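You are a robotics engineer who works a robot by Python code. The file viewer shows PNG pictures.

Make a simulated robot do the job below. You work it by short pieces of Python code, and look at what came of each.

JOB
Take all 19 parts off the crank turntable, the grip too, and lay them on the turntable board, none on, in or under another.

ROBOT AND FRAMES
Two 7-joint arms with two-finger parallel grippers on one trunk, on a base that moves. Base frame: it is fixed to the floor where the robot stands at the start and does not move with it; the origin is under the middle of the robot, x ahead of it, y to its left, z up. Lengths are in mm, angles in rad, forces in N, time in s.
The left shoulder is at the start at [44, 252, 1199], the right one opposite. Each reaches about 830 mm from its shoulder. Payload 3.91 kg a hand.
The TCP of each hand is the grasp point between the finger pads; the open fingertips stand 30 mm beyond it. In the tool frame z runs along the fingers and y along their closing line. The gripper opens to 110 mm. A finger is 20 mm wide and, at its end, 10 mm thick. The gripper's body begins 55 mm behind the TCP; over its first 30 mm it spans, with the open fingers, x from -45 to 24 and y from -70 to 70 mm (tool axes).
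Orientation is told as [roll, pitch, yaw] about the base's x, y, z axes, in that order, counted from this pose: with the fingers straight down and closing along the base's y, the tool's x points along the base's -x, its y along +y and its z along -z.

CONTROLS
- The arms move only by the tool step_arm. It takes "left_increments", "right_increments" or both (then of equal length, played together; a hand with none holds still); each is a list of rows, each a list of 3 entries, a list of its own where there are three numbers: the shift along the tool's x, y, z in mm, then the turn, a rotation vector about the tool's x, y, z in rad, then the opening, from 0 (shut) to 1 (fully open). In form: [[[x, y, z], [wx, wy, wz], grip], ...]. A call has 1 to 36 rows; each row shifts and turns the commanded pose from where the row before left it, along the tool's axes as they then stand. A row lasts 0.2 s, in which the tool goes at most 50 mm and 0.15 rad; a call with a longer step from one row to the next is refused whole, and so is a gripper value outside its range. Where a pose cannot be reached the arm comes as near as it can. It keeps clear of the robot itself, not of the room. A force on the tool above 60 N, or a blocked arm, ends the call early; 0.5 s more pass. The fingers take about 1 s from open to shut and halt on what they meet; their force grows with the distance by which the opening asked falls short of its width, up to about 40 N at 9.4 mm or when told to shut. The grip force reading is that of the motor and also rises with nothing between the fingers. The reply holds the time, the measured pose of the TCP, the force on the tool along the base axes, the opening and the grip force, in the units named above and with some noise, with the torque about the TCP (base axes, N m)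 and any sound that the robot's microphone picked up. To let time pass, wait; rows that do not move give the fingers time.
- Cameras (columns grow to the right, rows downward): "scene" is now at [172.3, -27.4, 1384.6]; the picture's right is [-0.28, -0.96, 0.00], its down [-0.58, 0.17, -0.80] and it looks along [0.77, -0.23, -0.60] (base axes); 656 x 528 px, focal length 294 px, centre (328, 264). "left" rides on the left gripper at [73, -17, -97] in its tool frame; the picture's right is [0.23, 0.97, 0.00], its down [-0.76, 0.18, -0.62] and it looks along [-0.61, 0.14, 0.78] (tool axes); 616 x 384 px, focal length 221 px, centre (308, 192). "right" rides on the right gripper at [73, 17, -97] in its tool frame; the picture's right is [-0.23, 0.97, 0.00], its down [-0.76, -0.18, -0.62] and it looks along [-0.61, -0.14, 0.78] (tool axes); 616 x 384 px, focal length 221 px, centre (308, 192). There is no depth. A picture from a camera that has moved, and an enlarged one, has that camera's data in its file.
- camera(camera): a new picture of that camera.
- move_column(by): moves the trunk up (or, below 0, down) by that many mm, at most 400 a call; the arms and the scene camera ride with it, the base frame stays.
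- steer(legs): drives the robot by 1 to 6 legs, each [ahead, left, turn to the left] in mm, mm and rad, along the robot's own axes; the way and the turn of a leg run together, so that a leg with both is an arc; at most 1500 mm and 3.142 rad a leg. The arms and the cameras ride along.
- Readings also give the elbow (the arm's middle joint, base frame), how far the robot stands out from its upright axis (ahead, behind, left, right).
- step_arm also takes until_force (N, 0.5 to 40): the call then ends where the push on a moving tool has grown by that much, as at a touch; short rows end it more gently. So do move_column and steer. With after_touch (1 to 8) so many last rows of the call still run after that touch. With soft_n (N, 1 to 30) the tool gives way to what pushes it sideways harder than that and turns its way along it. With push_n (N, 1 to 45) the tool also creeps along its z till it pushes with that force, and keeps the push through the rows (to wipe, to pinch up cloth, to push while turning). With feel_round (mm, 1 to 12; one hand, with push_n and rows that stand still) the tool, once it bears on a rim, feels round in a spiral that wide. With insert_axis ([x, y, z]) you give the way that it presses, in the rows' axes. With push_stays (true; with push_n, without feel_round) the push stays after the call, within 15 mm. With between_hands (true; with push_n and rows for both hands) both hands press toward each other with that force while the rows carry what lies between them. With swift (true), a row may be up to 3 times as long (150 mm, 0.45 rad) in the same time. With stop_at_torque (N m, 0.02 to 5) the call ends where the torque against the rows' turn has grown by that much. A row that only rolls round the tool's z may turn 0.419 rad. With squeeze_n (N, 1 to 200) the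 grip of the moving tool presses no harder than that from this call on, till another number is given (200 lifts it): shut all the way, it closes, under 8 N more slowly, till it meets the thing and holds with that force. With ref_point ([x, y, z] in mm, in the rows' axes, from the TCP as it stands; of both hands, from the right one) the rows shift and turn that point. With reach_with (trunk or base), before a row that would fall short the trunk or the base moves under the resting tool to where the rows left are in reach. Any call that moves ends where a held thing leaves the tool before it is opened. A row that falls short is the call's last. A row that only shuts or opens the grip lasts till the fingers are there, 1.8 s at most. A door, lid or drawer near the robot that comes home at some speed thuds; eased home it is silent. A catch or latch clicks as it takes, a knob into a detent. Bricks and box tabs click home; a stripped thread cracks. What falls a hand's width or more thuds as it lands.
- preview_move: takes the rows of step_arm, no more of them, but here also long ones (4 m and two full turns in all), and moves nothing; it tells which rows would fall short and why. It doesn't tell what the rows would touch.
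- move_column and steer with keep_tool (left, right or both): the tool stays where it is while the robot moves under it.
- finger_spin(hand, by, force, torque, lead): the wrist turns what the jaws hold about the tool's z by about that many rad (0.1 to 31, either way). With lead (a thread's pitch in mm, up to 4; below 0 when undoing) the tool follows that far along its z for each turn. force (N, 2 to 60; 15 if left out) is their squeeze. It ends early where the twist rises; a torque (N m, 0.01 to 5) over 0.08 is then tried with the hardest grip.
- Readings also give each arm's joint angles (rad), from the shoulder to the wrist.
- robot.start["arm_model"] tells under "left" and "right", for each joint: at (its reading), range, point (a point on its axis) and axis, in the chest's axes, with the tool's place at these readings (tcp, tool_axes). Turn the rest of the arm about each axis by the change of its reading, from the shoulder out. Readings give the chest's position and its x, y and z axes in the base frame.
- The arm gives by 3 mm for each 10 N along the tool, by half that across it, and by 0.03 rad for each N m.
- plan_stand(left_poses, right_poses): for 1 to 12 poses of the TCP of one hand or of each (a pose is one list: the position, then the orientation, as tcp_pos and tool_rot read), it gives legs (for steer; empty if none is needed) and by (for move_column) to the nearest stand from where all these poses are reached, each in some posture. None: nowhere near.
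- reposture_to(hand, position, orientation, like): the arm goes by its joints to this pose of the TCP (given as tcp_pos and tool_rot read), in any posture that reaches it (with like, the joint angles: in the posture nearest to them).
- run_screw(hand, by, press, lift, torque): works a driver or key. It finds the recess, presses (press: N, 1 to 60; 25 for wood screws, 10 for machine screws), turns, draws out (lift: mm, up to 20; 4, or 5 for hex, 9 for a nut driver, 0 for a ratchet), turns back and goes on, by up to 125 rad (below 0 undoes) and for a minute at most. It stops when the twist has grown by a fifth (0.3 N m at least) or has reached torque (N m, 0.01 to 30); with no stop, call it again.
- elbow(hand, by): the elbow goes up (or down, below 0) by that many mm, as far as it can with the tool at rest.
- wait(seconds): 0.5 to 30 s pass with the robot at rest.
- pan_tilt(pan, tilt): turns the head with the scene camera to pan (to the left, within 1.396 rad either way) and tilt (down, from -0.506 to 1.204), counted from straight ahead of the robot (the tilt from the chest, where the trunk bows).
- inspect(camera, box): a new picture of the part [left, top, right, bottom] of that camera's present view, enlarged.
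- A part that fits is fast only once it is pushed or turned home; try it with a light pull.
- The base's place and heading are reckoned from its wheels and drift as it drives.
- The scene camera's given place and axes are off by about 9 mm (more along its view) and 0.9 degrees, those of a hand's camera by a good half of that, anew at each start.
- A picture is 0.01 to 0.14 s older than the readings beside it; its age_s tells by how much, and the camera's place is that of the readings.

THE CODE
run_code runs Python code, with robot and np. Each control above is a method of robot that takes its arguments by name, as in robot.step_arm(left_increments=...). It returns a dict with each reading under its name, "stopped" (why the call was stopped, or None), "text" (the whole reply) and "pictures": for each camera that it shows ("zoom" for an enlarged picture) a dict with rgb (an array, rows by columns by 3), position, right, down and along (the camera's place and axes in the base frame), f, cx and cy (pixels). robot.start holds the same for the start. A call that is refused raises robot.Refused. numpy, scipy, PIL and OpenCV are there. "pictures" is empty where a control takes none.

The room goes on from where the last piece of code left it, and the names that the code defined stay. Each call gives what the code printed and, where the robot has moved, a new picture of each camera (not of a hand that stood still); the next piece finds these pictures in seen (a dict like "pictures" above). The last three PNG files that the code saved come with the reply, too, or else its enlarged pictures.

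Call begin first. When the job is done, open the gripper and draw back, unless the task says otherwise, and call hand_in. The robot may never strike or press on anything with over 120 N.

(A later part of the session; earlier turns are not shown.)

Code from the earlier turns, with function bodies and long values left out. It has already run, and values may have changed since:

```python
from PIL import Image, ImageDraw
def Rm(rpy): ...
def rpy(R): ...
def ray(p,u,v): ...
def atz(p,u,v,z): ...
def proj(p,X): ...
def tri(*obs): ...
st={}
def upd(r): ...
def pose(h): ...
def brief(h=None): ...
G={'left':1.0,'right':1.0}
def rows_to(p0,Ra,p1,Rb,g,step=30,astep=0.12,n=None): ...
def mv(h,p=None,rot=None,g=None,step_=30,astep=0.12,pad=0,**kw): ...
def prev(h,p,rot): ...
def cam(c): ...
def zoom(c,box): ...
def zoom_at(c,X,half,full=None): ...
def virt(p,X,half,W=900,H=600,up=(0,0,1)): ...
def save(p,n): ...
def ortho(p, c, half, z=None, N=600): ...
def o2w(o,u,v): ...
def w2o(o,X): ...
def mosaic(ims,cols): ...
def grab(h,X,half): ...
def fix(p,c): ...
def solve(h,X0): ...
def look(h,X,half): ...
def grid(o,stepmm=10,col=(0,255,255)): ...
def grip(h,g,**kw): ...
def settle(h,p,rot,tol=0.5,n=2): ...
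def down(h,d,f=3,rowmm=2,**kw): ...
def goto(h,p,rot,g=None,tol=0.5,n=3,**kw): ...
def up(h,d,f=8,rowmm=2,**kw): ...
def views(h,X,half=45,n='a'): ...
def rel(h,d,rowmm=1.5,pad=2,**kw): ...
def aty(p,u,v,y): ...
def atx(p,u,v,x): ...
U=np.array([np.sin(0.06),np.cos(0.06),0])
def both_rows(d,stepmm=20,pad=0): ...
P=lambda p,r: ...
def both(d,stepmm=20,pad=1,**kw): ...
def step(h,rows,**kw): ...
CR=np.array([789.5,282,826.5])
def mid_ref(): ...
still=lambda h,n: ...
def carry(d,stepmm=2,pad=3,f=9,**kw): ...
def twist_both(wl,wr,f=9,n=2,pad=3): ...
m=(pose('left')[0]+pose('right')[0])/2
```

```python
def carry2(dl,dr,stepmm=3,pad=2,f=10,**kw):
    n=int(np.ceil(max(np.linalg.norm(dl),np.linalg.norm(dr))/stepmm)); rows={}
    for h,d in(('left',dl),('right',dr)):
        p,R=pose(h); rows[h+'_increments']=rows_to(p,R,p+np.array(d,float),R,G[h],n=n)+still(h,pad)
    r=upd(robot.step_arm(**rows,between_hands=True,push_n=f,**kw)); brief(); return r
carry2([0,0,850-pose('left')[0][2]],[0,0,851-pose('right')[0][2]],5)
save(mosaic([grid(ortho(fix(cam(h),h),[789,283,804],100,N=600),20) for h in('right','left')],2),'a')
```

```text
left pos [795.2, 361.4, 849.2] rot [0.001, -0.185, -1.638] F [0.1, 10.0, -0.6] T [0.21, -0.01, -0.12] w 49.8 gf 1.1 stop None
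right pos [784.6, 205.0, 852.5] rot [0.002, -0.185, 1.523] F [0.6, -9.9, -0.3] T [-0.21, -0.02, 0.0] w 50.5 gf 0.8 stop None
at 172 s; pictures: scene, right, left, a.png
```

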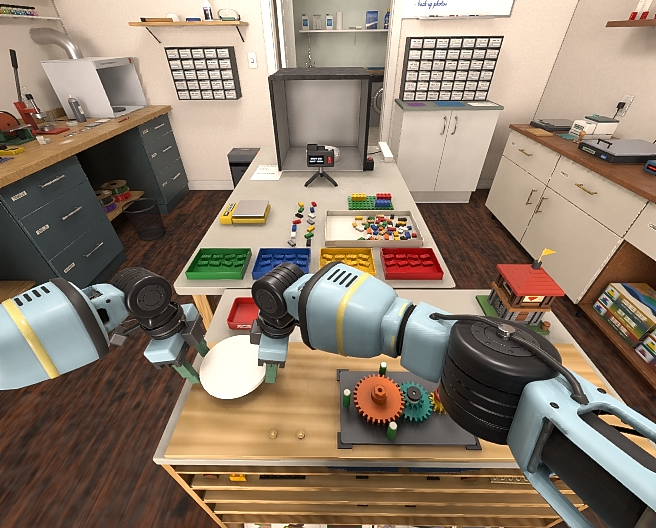

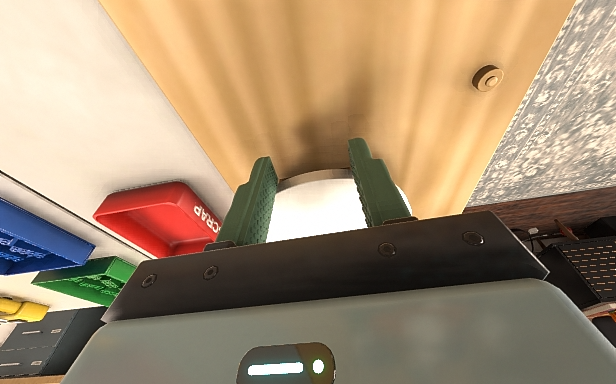

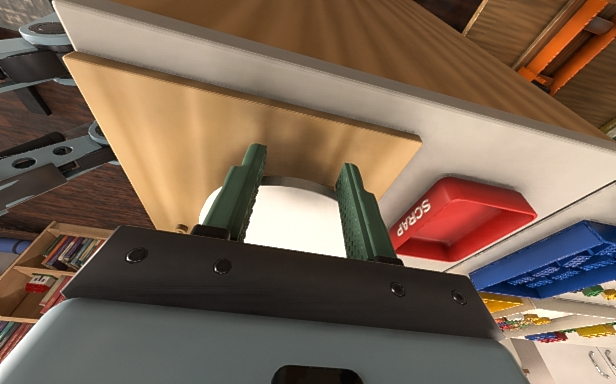

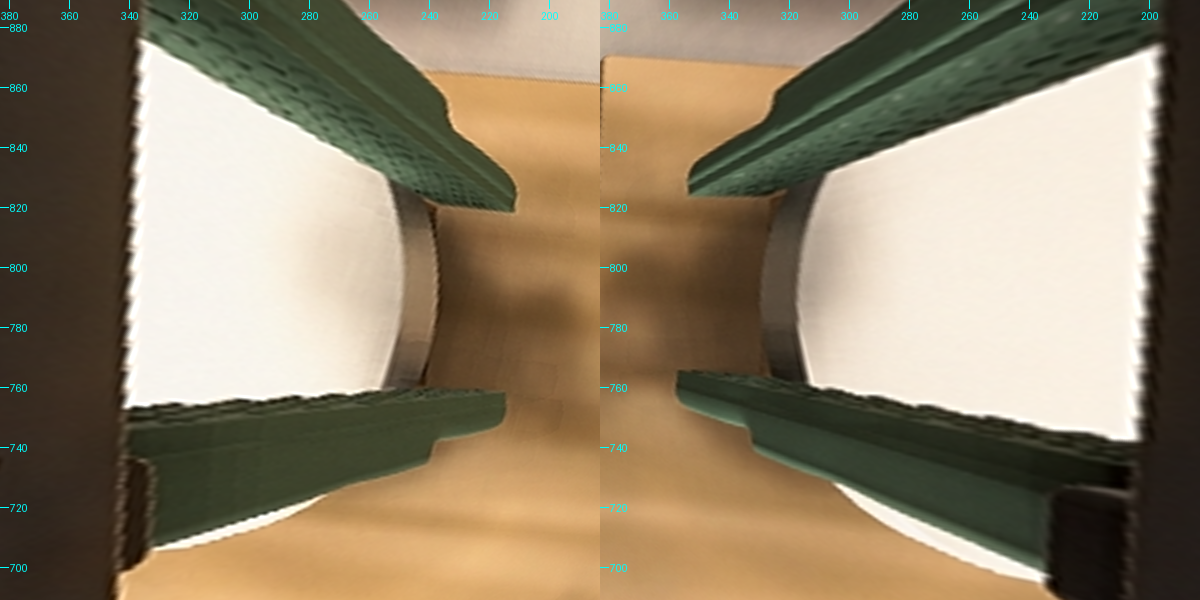

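```python
carry2([0,0,830-pose('left')[0][2]],[0,0,831.3-pose('right')[0][2]],3)
for k in range(6):
    carry2([0,0,-1.5],[0,0,-1.5],0.75,pad=3)
    if st['left_contact_force'][2]+st['right_contact_force'][2]>1.5: break
```

```text
left pos [794.2, 362.3, 828.8] rot [0.001, -0.184, -1.636] F [1.1, 9.9, -0.8] T [0.24, 0.01, -0.12] w 50.0 gf 1.5 stop None
right pos [783.1, 205.1, 829.5] rot [0.002, -0.185, 1.523] F [-0.6, -11.5, 0.7] T [-0.21, 0.01, 0.03] w 50.6 gf 1.1 stop None
left pos [795.1, 362.9, 827.9] rot [0.001, -0.184, -1.636] F [0.4, 10.9, -1.2] T [0.23, 0.0, -0.11] w 50.0 gf 1.3 stop None
right pos [785.0, 205.4, 829.4] rot [0.001, -0.185, 1.526] F [0.0, -11.3, -1.0] T [-0.23, 0.04, 0.08] w 50.6 gf 0.3 stop None
left pos [793.8, 361.1, 826.1] rot [0.001, -0.185, -1.636] F [-0.1, 9.7, 0.1] T [0.22, 0.02, -0.12] w 50.0 gf 1.1 stop None
right pos [784.3, 205.0, 828.8] rot [0.001, -0.186, 1.523] F [-0.1, -10.5, -0.6] T [-0.25, -0.01, 0.05] w 50.6 gf 0.9 stop None
left pos [793.4, 362.2, 826.7] rot [0.001, -0.185, -1.633] F [1.3, 10.9, 1.5] T [0.25, 0.06, -0.11] w 50.0 gf 1.2 stop None
right pos [784.3, 206.2, 829.4] rot [0.004, -0.186, 1.526] F [-0.7, -10.6, 1.0] T [-0.2, 0.06, 0.09] w 50.6 gf 1.1 stop None
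at 178 s; pictures: scene, right, left
```

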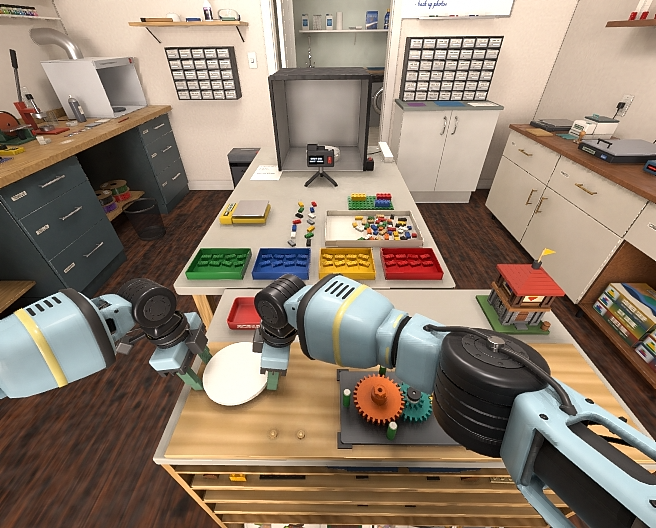

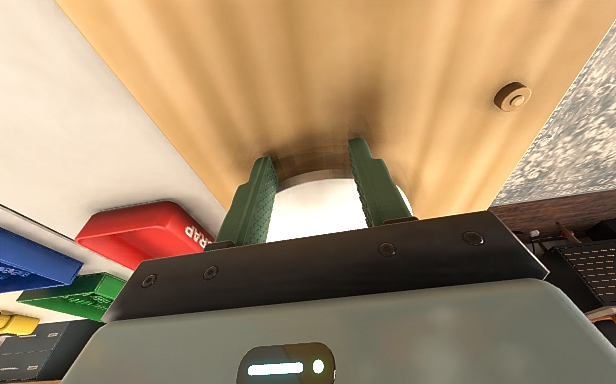

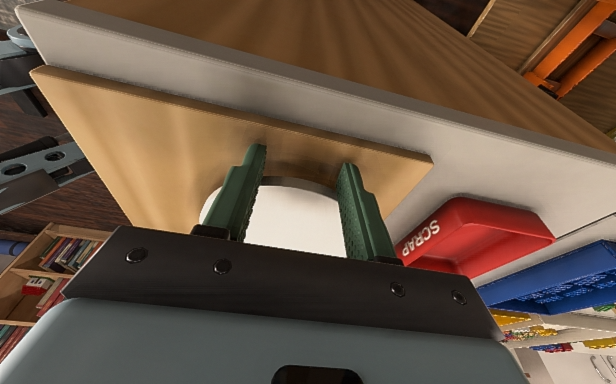

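```python
def both2(dl,dr,stepmm=3,pad=1,**kw):
    n=int(np.ceil(max(np.linalg.norm(dl),np.linalg.norm(dr))/stepmm)); rows={}
    for h,d in(('left',dl),('right',dr)):
        p,R=pose(h); rows[h+'_increments']=rows_to(p,R,p+np.array(d,float),R,G[h],n=n)+still(h,pad)
    r=upd(robot.step_arm(**rows,**kw)); brief(); return r
both2(14*U,-14*U,1.5)
both2([0,0,110],[0,0,110],20)
mv('right',[700,-120,950],[0,0,0],g=1)
mv('left',[740,200,960],[0,0,0],g=1,pad=2)
```

```text
left pos [796.0, 370.8, 825.2] rot [0.004, -0.198, -1.636] F [0.7, 0.3, -0.3] T [0.02, -0.01, 0.02] w 49.6 gf 0.1 stop None
right pos [782.5, 194.4, 828.1] rot [0.001, -0.199, 1.525] F [0.2, -0.6, 0.3] T [-0.01, 0.03, -0.01] w 50.4 gf 0.0 stop None
left pos [794.0, 371.5, 934.9] rot [0.005, -0.194, -1.635] F [-0.5, 0.3, 0.3] T [0.01, -0.02, 0.0] w 49.6 gf 0.0 stop None
right pos [783.9, 196.0, 937.1] rot [0.001, -0.199, 1.525] F [-0.2, 0.1, -0.2] T [-0.02, 0.0, -0.01] w 50.4 gf 0.0 stop None
at 188 s; pictures: scene, right, left
```

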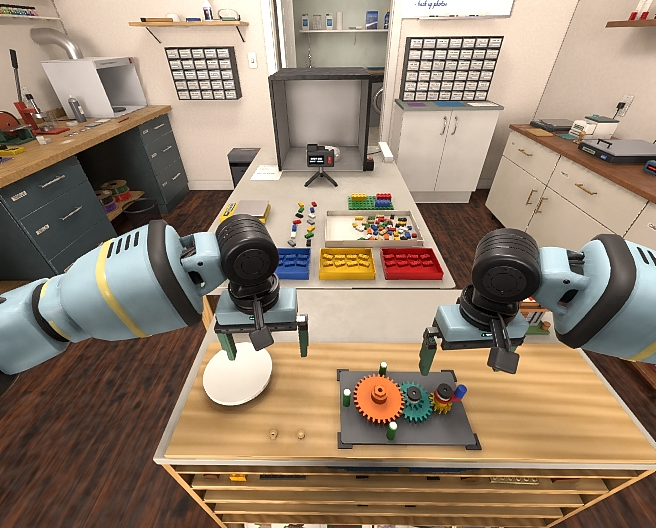

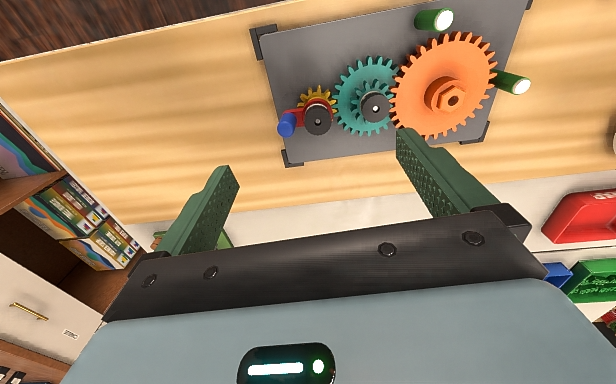

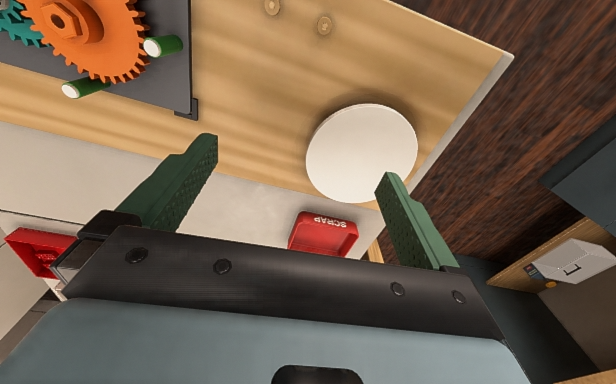

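```python
r=upd(robot.steer(legs=[[-5,-170,0]])); print(st['robot x, y, heading'],st['stopped'])
mv('left',[720,180,960],[0,0,0])
mv('right',[745,-90,940],[0,0,0],pad=3); brief('right')
RT=look('right',[705,-60,845],135)
save(grid(ortho(RT,[705,-40,853],125,N=1000),10),'a')
save(grid(ortho(RT,[705,-40,843],125,N=1000),10),'b')
```

```text
[220.5, -57.0, -0.024] None
right pos [741.7, -89.7, 939.6] rot [-0.002, 0.003, 0.005] F [-0.4, 0.0, -0.3] T [0.0, 0.03, -0.02] w 109.9 gf 0.1 stop None
at 194 s; pictures: scene, right, left, a.png, b.png
```

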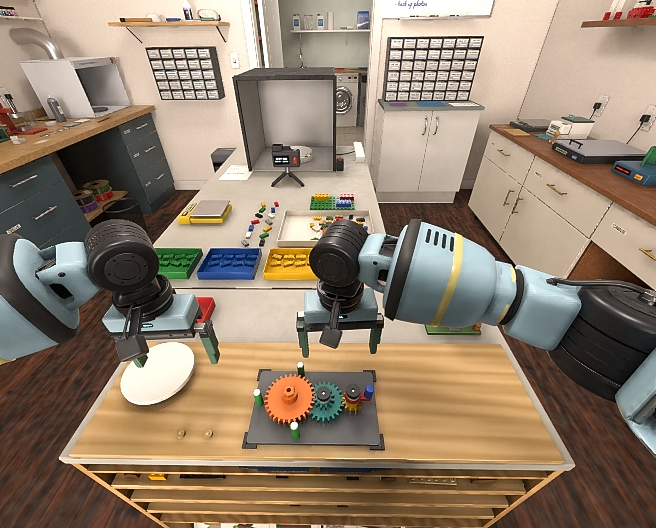

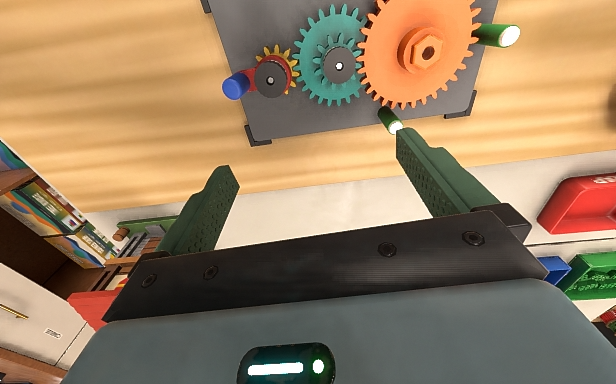

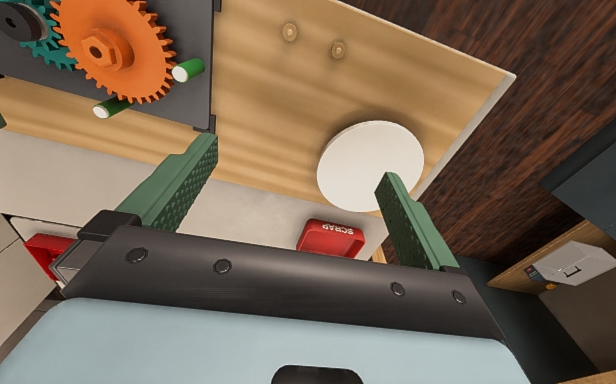

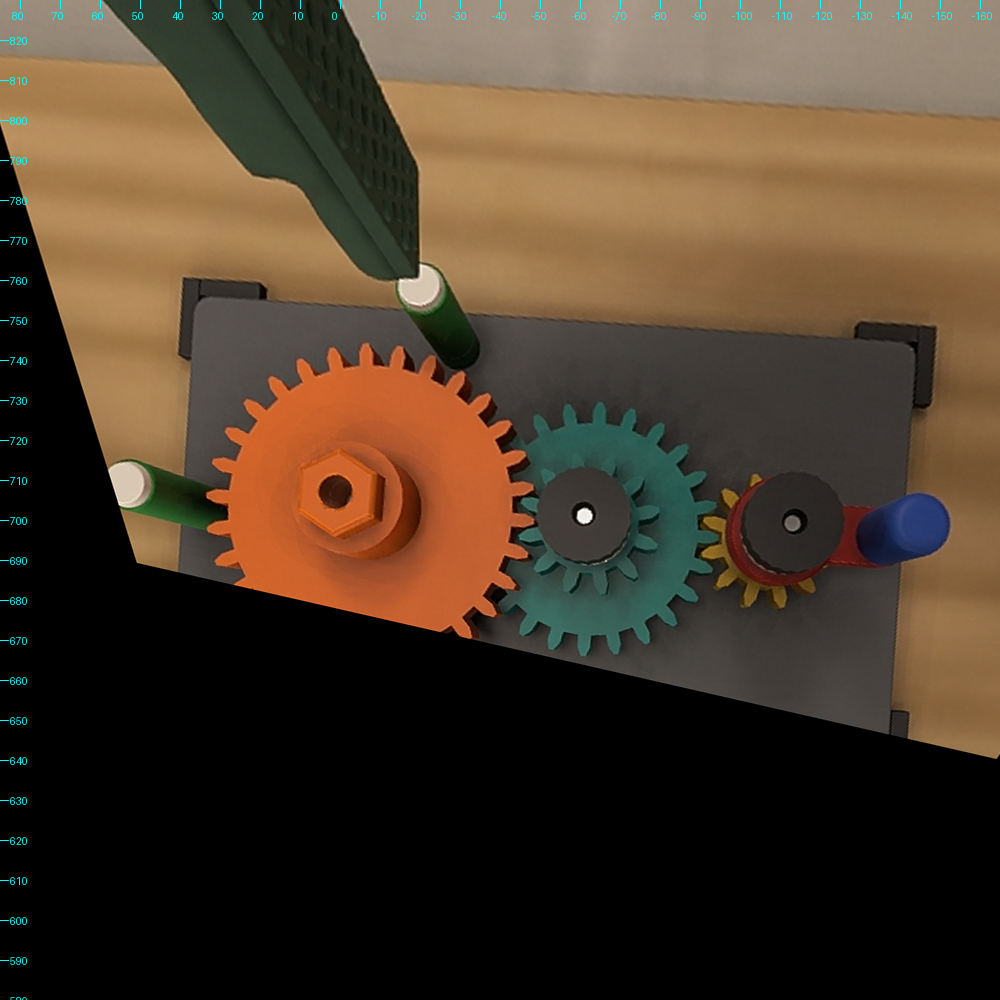

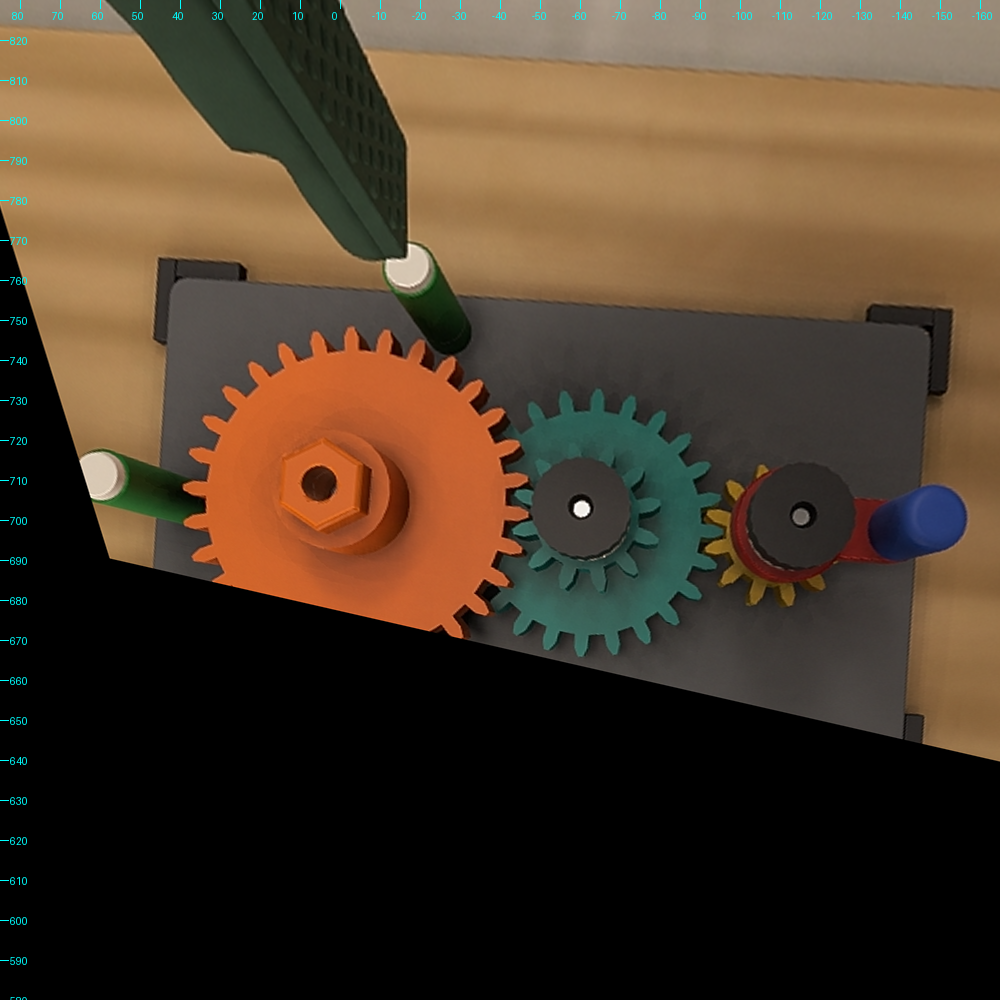

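```python
N1=np.array([699.7,-113.4,852.8]); N2=np.array([703,-60.3,843.]); GP=np.array([698.3,-143.5,858.5])
RRg=[0,-0.4,1.511]; RLh=[0,-0.7,-1.631]
mv('right',[698,-230,940],RRg,g=0.3)
pL=N1+3*U+11.7*U+[0,0,29.4]-[0.9,0,0.8]
mv('left',pL+[0,60,70],RLh,g=0)
goto('left',pL+[0,0,12],RLh,tol=0.8); brief('left')
pR=np.array([698.3,-143.5-8.5,869.5])
print(prev('right',pR,RRg))
_=views('left',N1,45)
```

```text
left pos [699.6, -99.6, 893.8] rot [0.006, -0.701, -1.636] F [-0.6, -0.3, 0.1] T [0.03, 0.01, 0.02] w 0.0 gf 31.0 stop None
every row is in reach
at 204 s; pictures: scene, right, left, a.png
```

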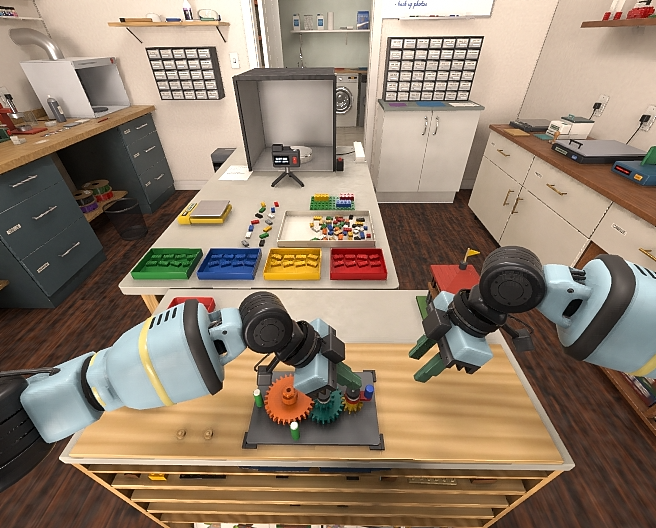

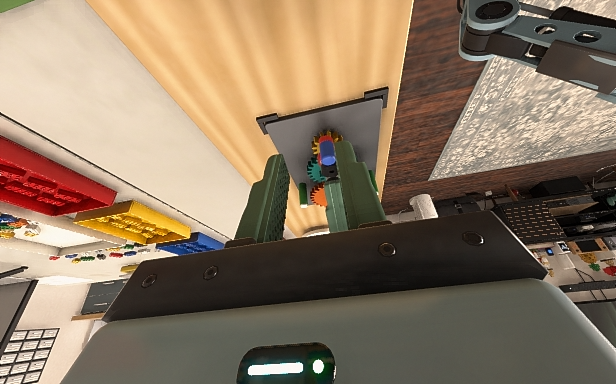

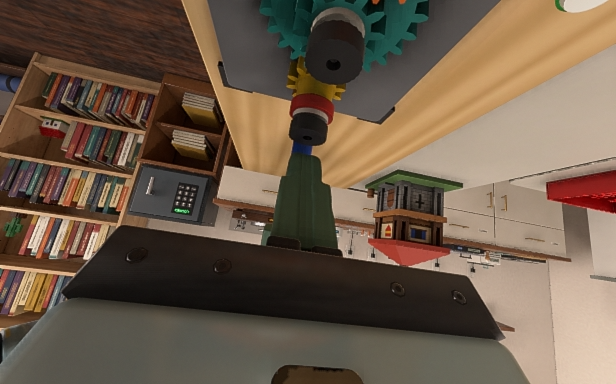

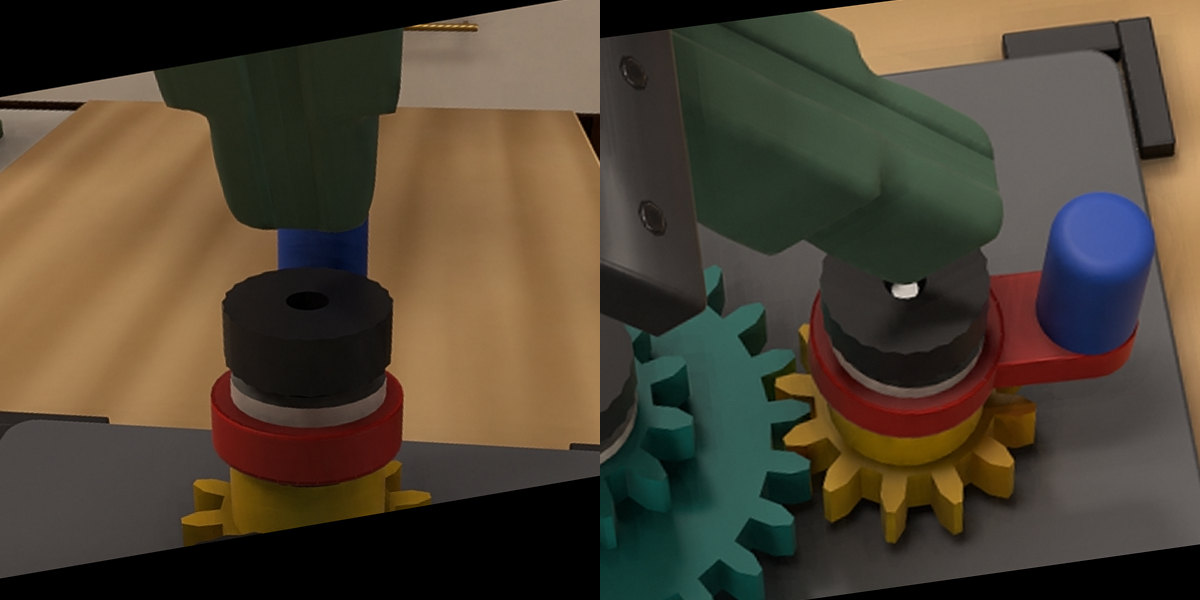

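```python
rel('left',[-0.5,2,0],1); down('left',18,3,1.5); brief('left')
goto('right',pR+[0,-14,32],RRg,tol=1); brief('right')
mv('right',pR,RRg,step_=3,until_force=4); brief('right')
if not st['stopped']: goto('right',pR,RRg,tol=0.7)
brief()
_=views('right',GP-[0,0,12],40)
```

```text
!! ["stopped in row 9 (left hand): the force on the tool changed by as much as was asked; the commanded pose now lies on the row's line, as far along as the tool got"]
left pos [700.2, -96.4, 882.6] rot [0.006, -0.701, -1.635] F [-0.4, -0.4, 0.7] T [0.0, 0.0, 0.03] w 0.0 gf 30.4 stop stopped in row 9 (left hand): the force on the tool changed by as much as was asked; the commanded pose now lies on the row's line, as far along as the tool got
right pos [699.0, -166.5, 902.4] rot [0.0, -0.401, 1.512] F [0.2, -0.7, 0.2] T [-0.01, -0.02, 0.0] w 32.5 gf 0.1 stop None
right pos [697.8, -152.9, 867.3] rot [0.0, -0.401, 1.51] F [0.1, 0.1, -0.1] T [-0.01, -0.04, 0.02] w 32.5 gf 0.1 stop None
left pos [699.7, -99.3, 882.4] rot [0.006, -0.701, -1.635] F [0.0, -0.6, 0.0] T [0.02, 0.02, -0.01] w 0.0 gf 30.8 stop None
right pos [698.4, -151.3, 869.8] rot [0.002, -0.4, 1.512] F [-0.9, -0.5, -0.2] T [0.0, 0.02, 0.03] w 32.5 gf 0.1 stop None
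at 215 s; pictures: scene, right, left, a.png
```

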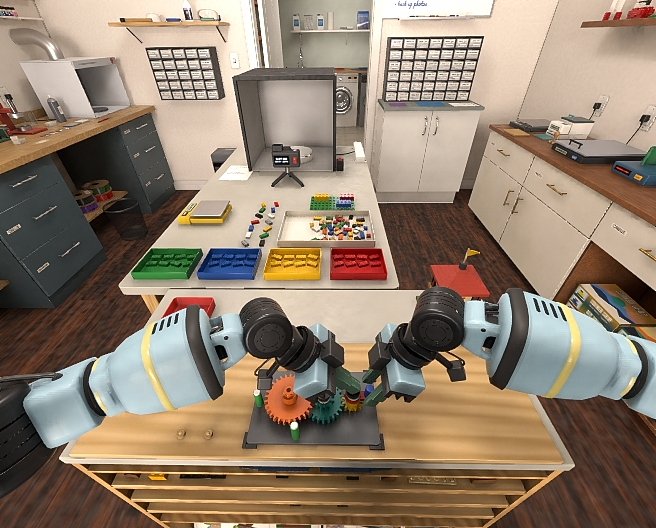

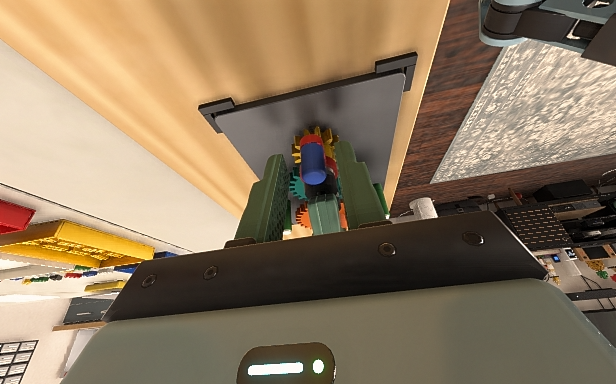

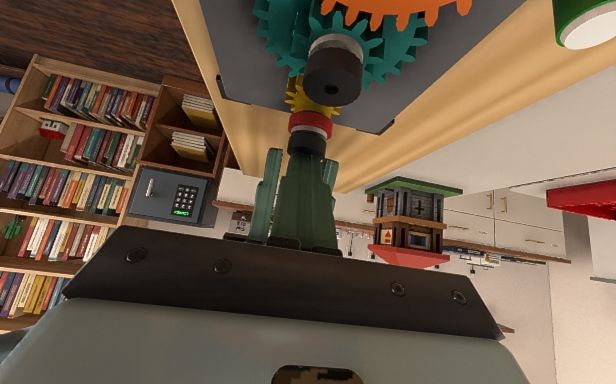

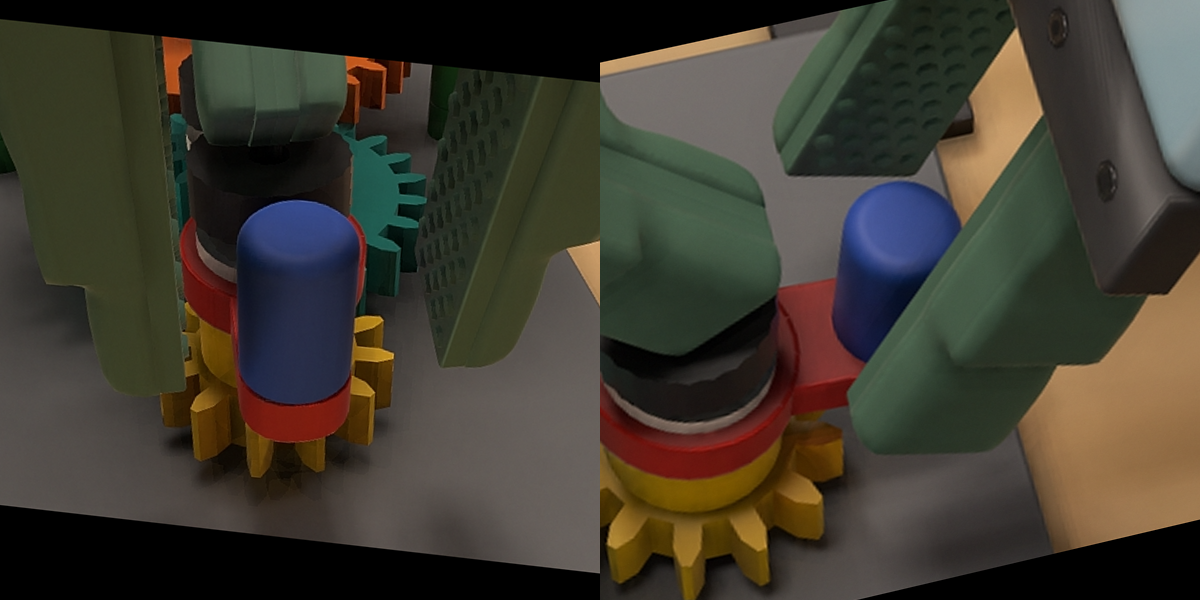

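```python
def press(h,f):
    p,R=pose(h); r=step(h,still(h,8),push_n=f,push_stays=True,insert_axis=(R.T@np.array([0,0,-1.])).tolist()); brief(h); return r
press('left',16)
grip('right',0,squeeze_n=30); brief()
r=up('right',8,12,0.7); brief()
_=views('right',GP-[0,0,12],40)
```

```text
left pos [698.7, -99.8, 881.3] rot [0.009, -0.712, -1.639] F [-2.0, 2.4, 14.1] T [-0.12, 0.04, 0.01] w 0.0 gf 30.5 stop None
left pos [698.8, -99.9, 881.3] rot [0.01, -0.713, -1.639] F [-2.5, 2.6, 16.1] T [-0.11, 0.01, -0.01] w 0.0 gf 31.1 stop None
right pos [698.4, -150.9, 871.2] rot [-0.002, -0.402, 1.513] F [-1.8, 0.7, -0.8] T [-0.06, 0.05, 0.03] w 14.9 gf 27.1 stop None
  !! ['heard: pop']
left pos [698.9, -100.0, 881.3] rot [0.01, -0.713, -1.639] F [-1.7, 0.7, 15.9] T [-0.13, 0.04, 0.0] w 0.0 gf 30.7 stop None
right pos [697.1, -150.7, 877.9] rot [-0.005, -0.403, 1.512] F [-0.3, 0.0, 0.0] T [-0.01, -0.01, -0.02] w 14.9 gf 26.7 stop None
at 221 s; pictures: scene, right, a.png
```

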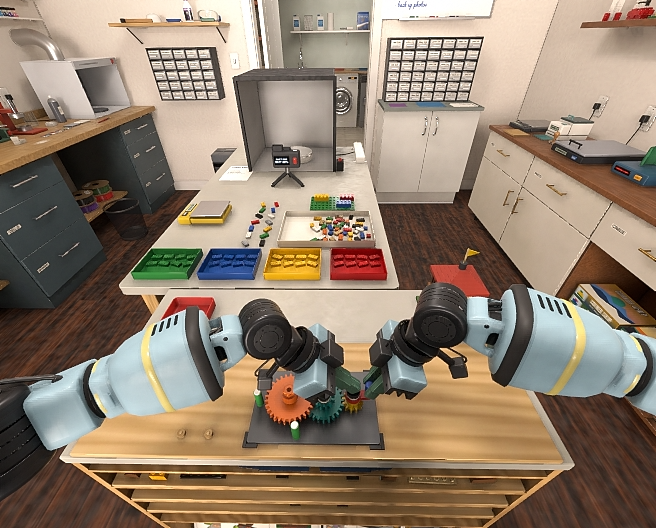

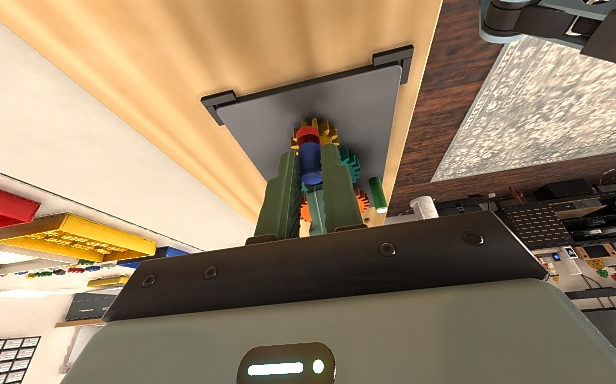

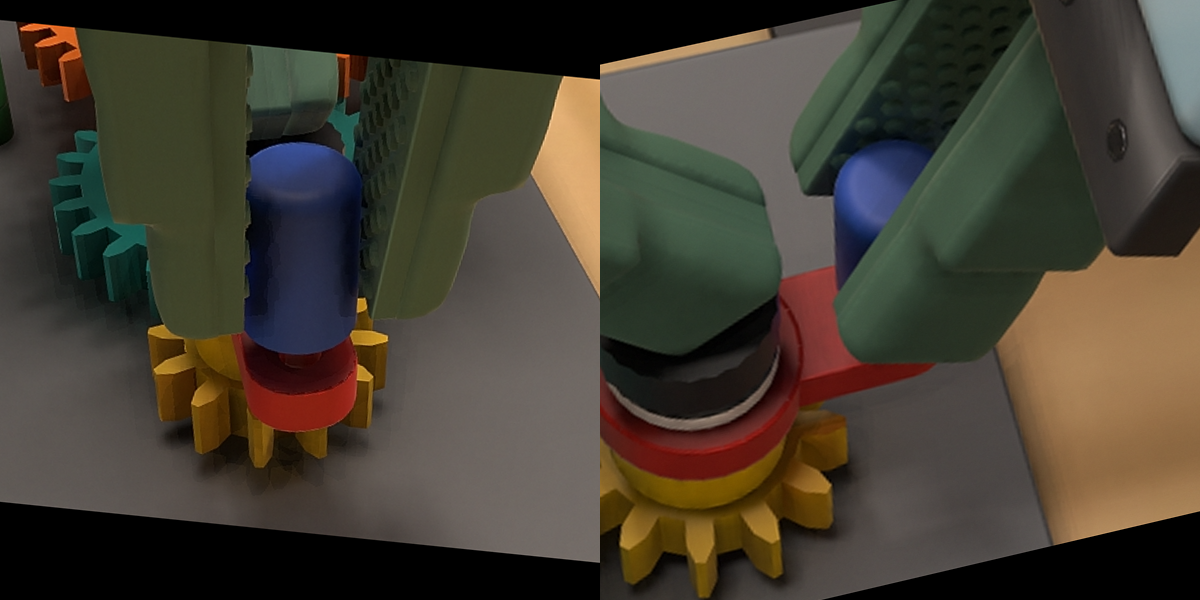

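```python
r=up('right',26,8,1.5); brief()
if not st['stopped']:
    rel('right',[0,-50,25],10)
    rel('left',[0,10,25],3); mv('left',[700,60,960],RLh); mv('left',[720,180,960],[0,0,0],g=0.3)
_=views('right',pose('right')[0]+[0,8,-25],40)
save(zoom('scene',[300,360,400,440]),'b')
```

```text
left pos [699.0, -100.1, 881.3] rot [0.012, -0.711, -1.641] F [-1.6, 2.7, 15.6] T [-0.14, 0.03, -0.01] w 0.0 gf 30.5 stop None
right pos [698.8, -151.9, 904.6] rot [-0.005, -0.403, 1.512] F [-0.4, 0.3, 0.0] T [0.01, -0.01, 0.0] w 14.9 gf 26.8 stop None
at 234 s; pictures: scene, right, left, a.png, b.png
```

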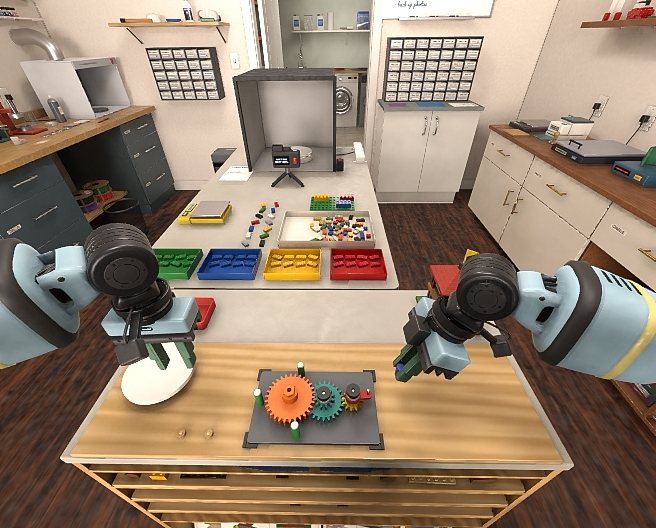

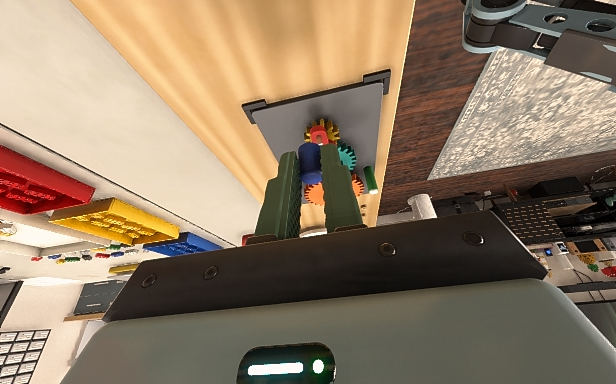

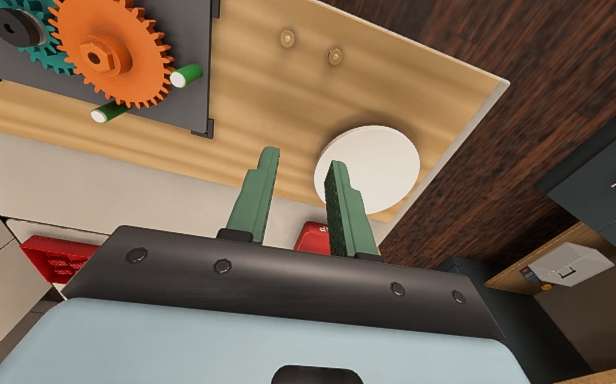

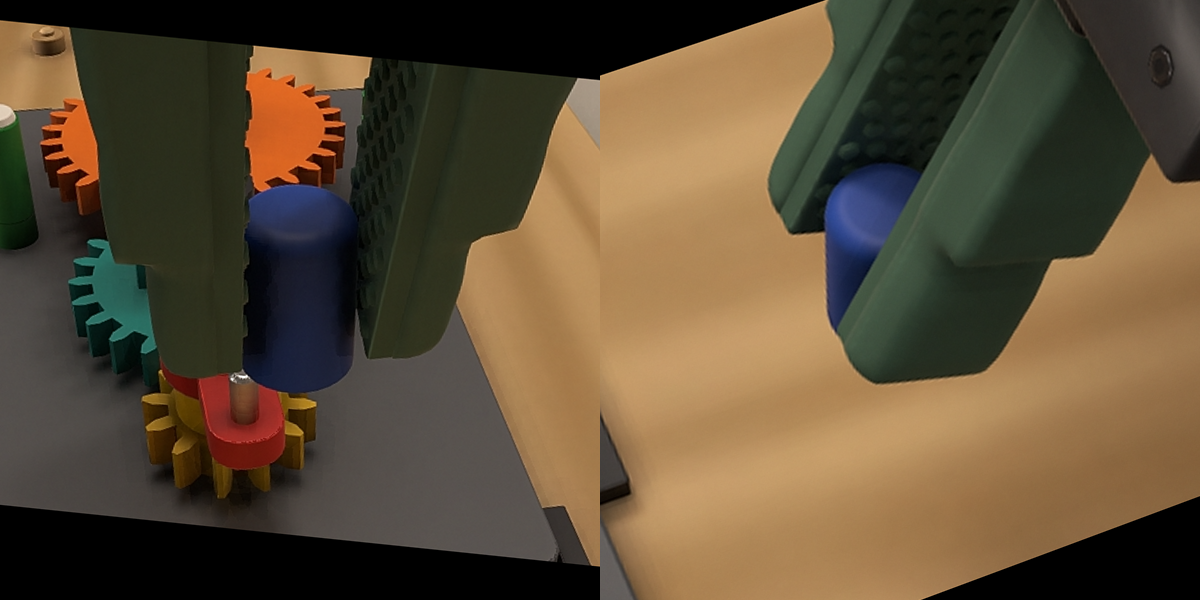

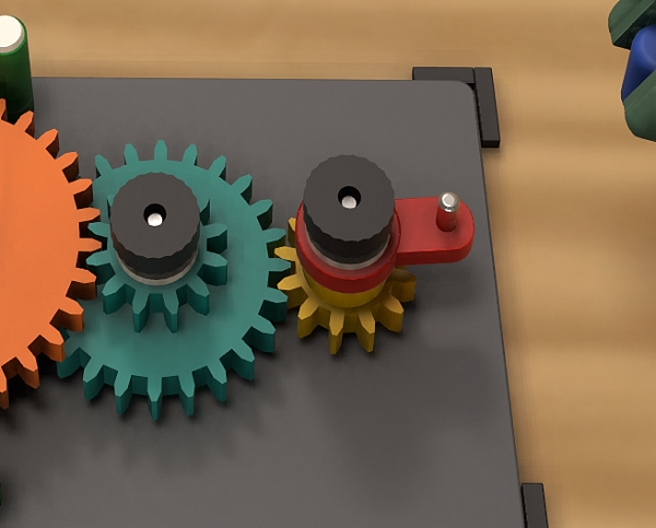

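```python
def place(h,xy,ztcp,rot,gopen,hover=12,f=2.0,zc=905,lift=60,squeeze=None):
    p,R=pose(h)
    if p[2]<zc-2: mv(h,[p[0],p[1],zc])
    mv(h,[xy[0],xy[1],max(zc,p[2]-30)],rot,step_=25)
    mv(h,[xy[0],xy[1],ztcp+hover],rot,step_=15,pad=1)
    down(h,hover+6,f,1.0); brief(h)
    touched=bool(st['stopped'])
    if not touched: print('NO TOUCH'); return False
    w=st[h+'_gripper_width']/110
    n=5; rows=[[[0,0,0],[0,0,0],float(w+(gopen-w)*(i+1)/n)] for i in range(n)]; G[h]=gopen
    step(h,rows+still(h,2))
    rel(h,[0,0,lift],8,pad=1); brief(h); return True
place('right',(650,-420),828.7,RRg,0.3)
_=views('right',[650,-412,800],40)
```

```text
!! ["stopped in row 16 (right hand): the force on the tool changed by as much as was asked; the commanded pose now lies on the row's line, as far along as the tool got"]
right pos [648.0, -419.5, 826.8] rot [-0.005, -0.4, 1.509] F [-0.3, 0.2, 0.3] T [-0.01, 0.0, -0.02] w 14.9 gf 26.9 stop stopped in row 16 (right hand): the force on the tool changed by as much as was asked; the commanded pose now lies on the row's line, as far along as the tool got
right pos [649.1, -420.8, 887.2] rot [-0.005, -0.398, 1.507] F [0.5, 0.9, -0.2] T [0.0, -0.03, 0.02] w 33.2 gf 0.1 stop None
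at 246 s; pictures: scene, right, a.png
```

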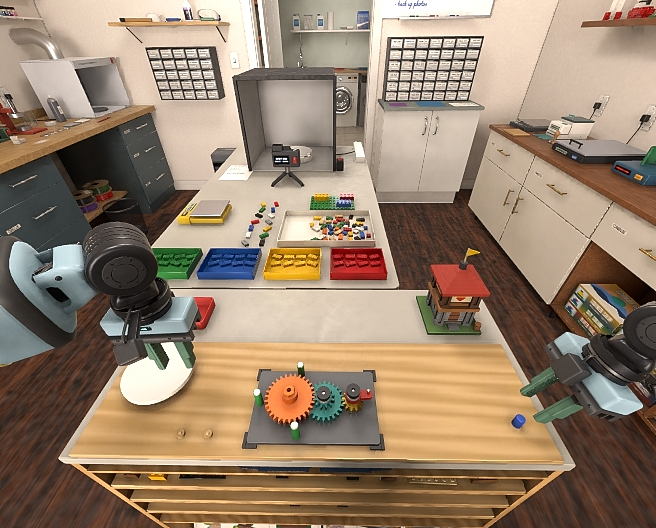

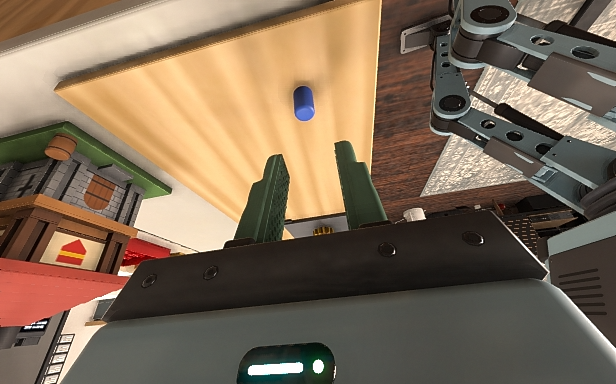

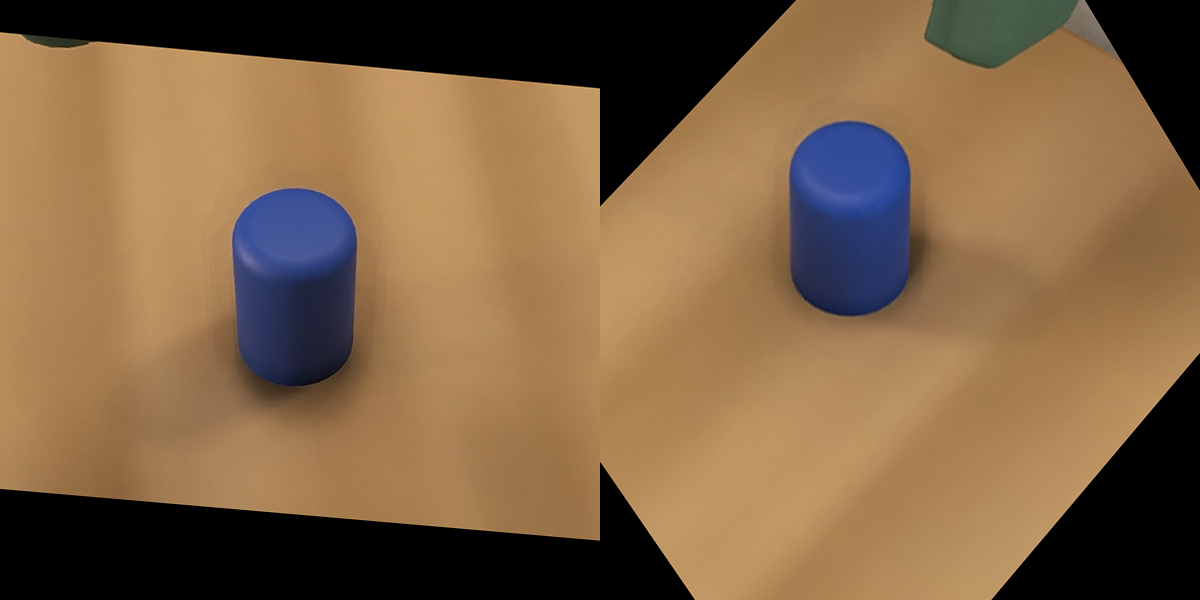

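```python
def cross(o,X,rs=(),col=(0,255,255)):
    im=Image.fromarray(grid(o,5 if o['half']<45 else 10)); d=ImageDraw.Draw(im); u,v=w2o(o,X)
    d.line([(u-6,v),(u+6,v)],fill=col); d.line([(u,v-6),(u,v+6)],fill=col)
    for r_ in rs:
        q=r_/o['s']; d.ellipse([u-q,v-q,u+q,v+q],outline=col)
    return np.array(im)
def check(h,X,rs,half=25,N=600):
    p=look(h,X,half*1.7); o=ortho(p,X,half,N=N); return p,o,cross(o,X,rs)
mv('right',[670,-380,930],[0,0,1.0])
goto('right',N1+[0,0,55],[0,0,0.8],g=0.36); brief('right')
p1,o1,im=check('right',N1,[3.1,12.5],half=40,N=800); save(im,'a')
```

```text
right pos [698.7, -113.4, 907.1] rot [0.0, -0.005, 0.799] F [-0.8, 0.6, 0.8] T [0.03, -0.04, 0.0] w 39.2 gf 0.1 stop None
at 252 s; pictures: scene, right, a.png
```

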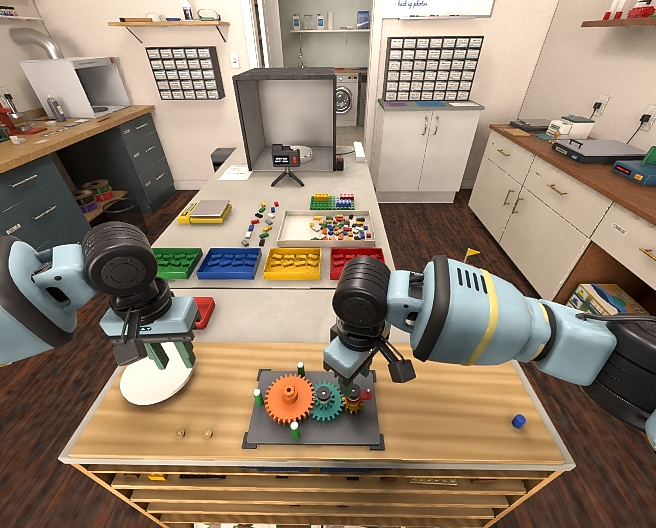

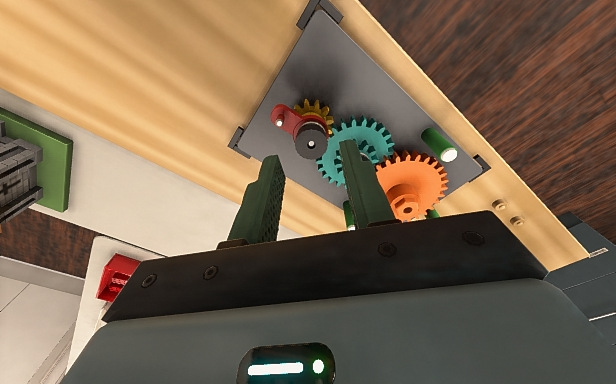

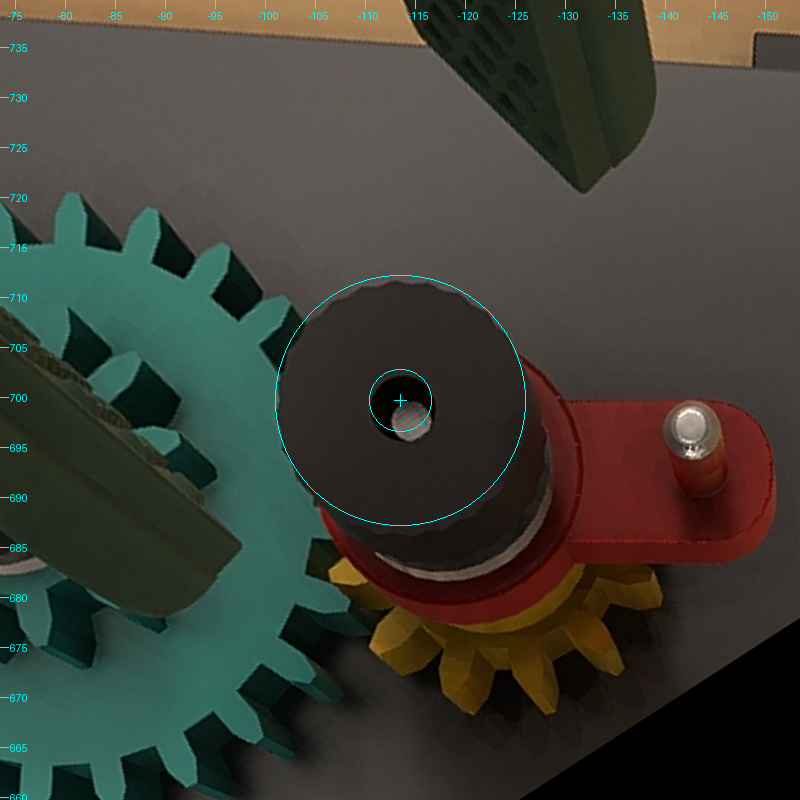

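```python
N1=np.array([699.2,-113.6,852.8])
goto('right',N1+[0,0,38],[0,0,0.8],g=0.32,tol=0.7)
down('right',14,3,2)
goto('right',N1+[0,0,22.5],[0,0,0.8],tol=0.5); brief('right')
r=upd(robot.finger_spin(hand='right',by=-3.0,force=12,lead=-1.0)); print(r['text'])
```

```text
right pos [698.7, -113.4, 876.4] rot [0.0, -0.007, 0.8] F [0.4, 0.3, -0.7] T [0.02, -0.05, -0.02] w 35.4 gf 0.1 stop None
time: 273.9
left_tcp_pos: [717.4, 182.7, 960.1]
left_tool_rot: [0.005, 0.001, 0.005]
left_contact_force: [-0.9, -0.3, 0.2]
left_mean force: [0.17, 0.17, 0.08]
left_torque: [-0.01, 0.04, -0.01]
left_gripper_width: 33.0
left_grip_force: 0.1
left_joint angles: [1.745, 0.857, -1.346, 1.841, 1.442, -1.665, 0.995]
left_elbow: [525.0, 421.6, 1128.1]
right_tcp_pos: [699.2, -110.4, 875.7]
right_tool_rot: [-0.005, 0.001, -3.015]
right_contact_force: [0.1, 3.7, -0.6]
right_mean force: [0.03, 2.87, -0.38]
right_torque: [0.14, 0.02, 0.03]
right_gripper_width: 38.1
right_grip_force: 0.1
right_joint angles: [1.71, 0.328, -1.56, 1.621, 1.323, -1.506, -1.997]
right_elbow: [580.8, -395.0, 1091.3]
trunk travel left (down, up): [-434.0, 80.0]
robot x, y, heading: [225.6, -54.6, -0.025]
stands out: [579.0, 280.0, 557.0, 390.0]
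chest position: [257.9, -55.9, 1180.7]
chest axes: [[0.9208, -0.0263, -0.3892], [0.0284, 0.9996, -0.0003], [0.389, -0.0108, 0.9212]]
head pan, tilt: [0.0, 0.644]
stops so far: 2
fingers rolled: -3.002
strokes: 3
at 274 s; pictures: scene, right
```

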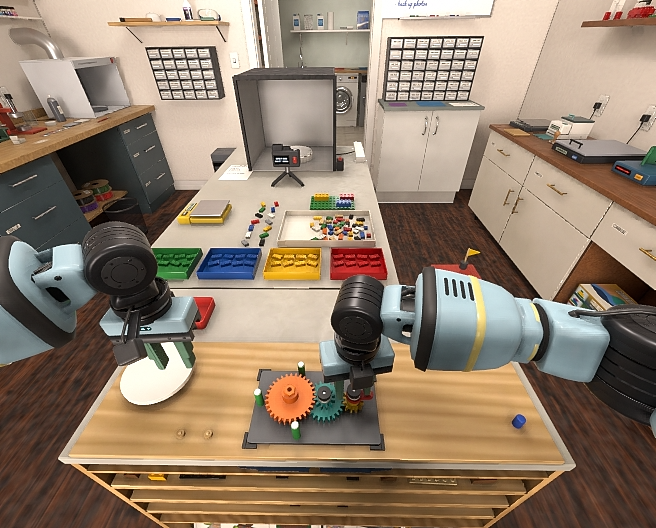

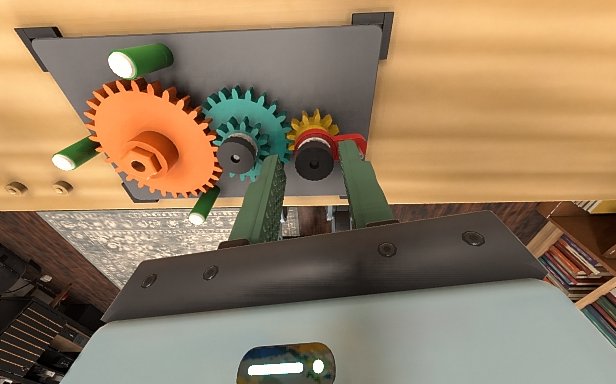

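```python
G['right']=0.28; grip('right',0.28); brief('right')
rel('right',[0,0,30],3); brief('right')
p,R=pose('right')
step('right',[[[0,0,0],[0,0,0.35],G['right']]]*9); brief('right')
mv('right',[640,-113,900],[0,-1.0,0],g=0.9)
mv('right',[640,-113,872],[0,-1.0,0],until_force=5); brief('right')
RS=look('right',[700,-95,840],60); print(RS['position'])
vs=virt(RS,[700,-100,838],55,W=1100,H=660); save(vs,'a')
```

```text
right pos [699.7, -112.5, 875.8] rot [0.004, 0.0, -3.017] F [0.2, 0.2, 0.8] T [-0.01, -0.01, 0.0] w 31.0 gf 0.0 stop None
right pos [698.3, -111.8, 905.2] rot [0.003, 0.0, -3.012] F [-0.3, 1.0, -0.1] T [0.0, -0.01, 0.0] w 31.0 gf 0.0 stop None
right pos [698.7, -112.3, 904.9] rot [-0.001, 0.002, 0.118] F [-0.1, -1.0, 0.3] T [-0.01, 0.02, 0.0] w 31.0 gf 0.1 stop None
right pos [640.8, -113.9, 871.8] rot [-0.001, -1.0, 0.003] F [0.8, 0.5, -1.1] T [-0.01, 0.01, 0.01] w 99.0 gf 0.0 stop None
[516.849 -96.855 861.723]
at 283 s; pictures: scene, right, a.png
```

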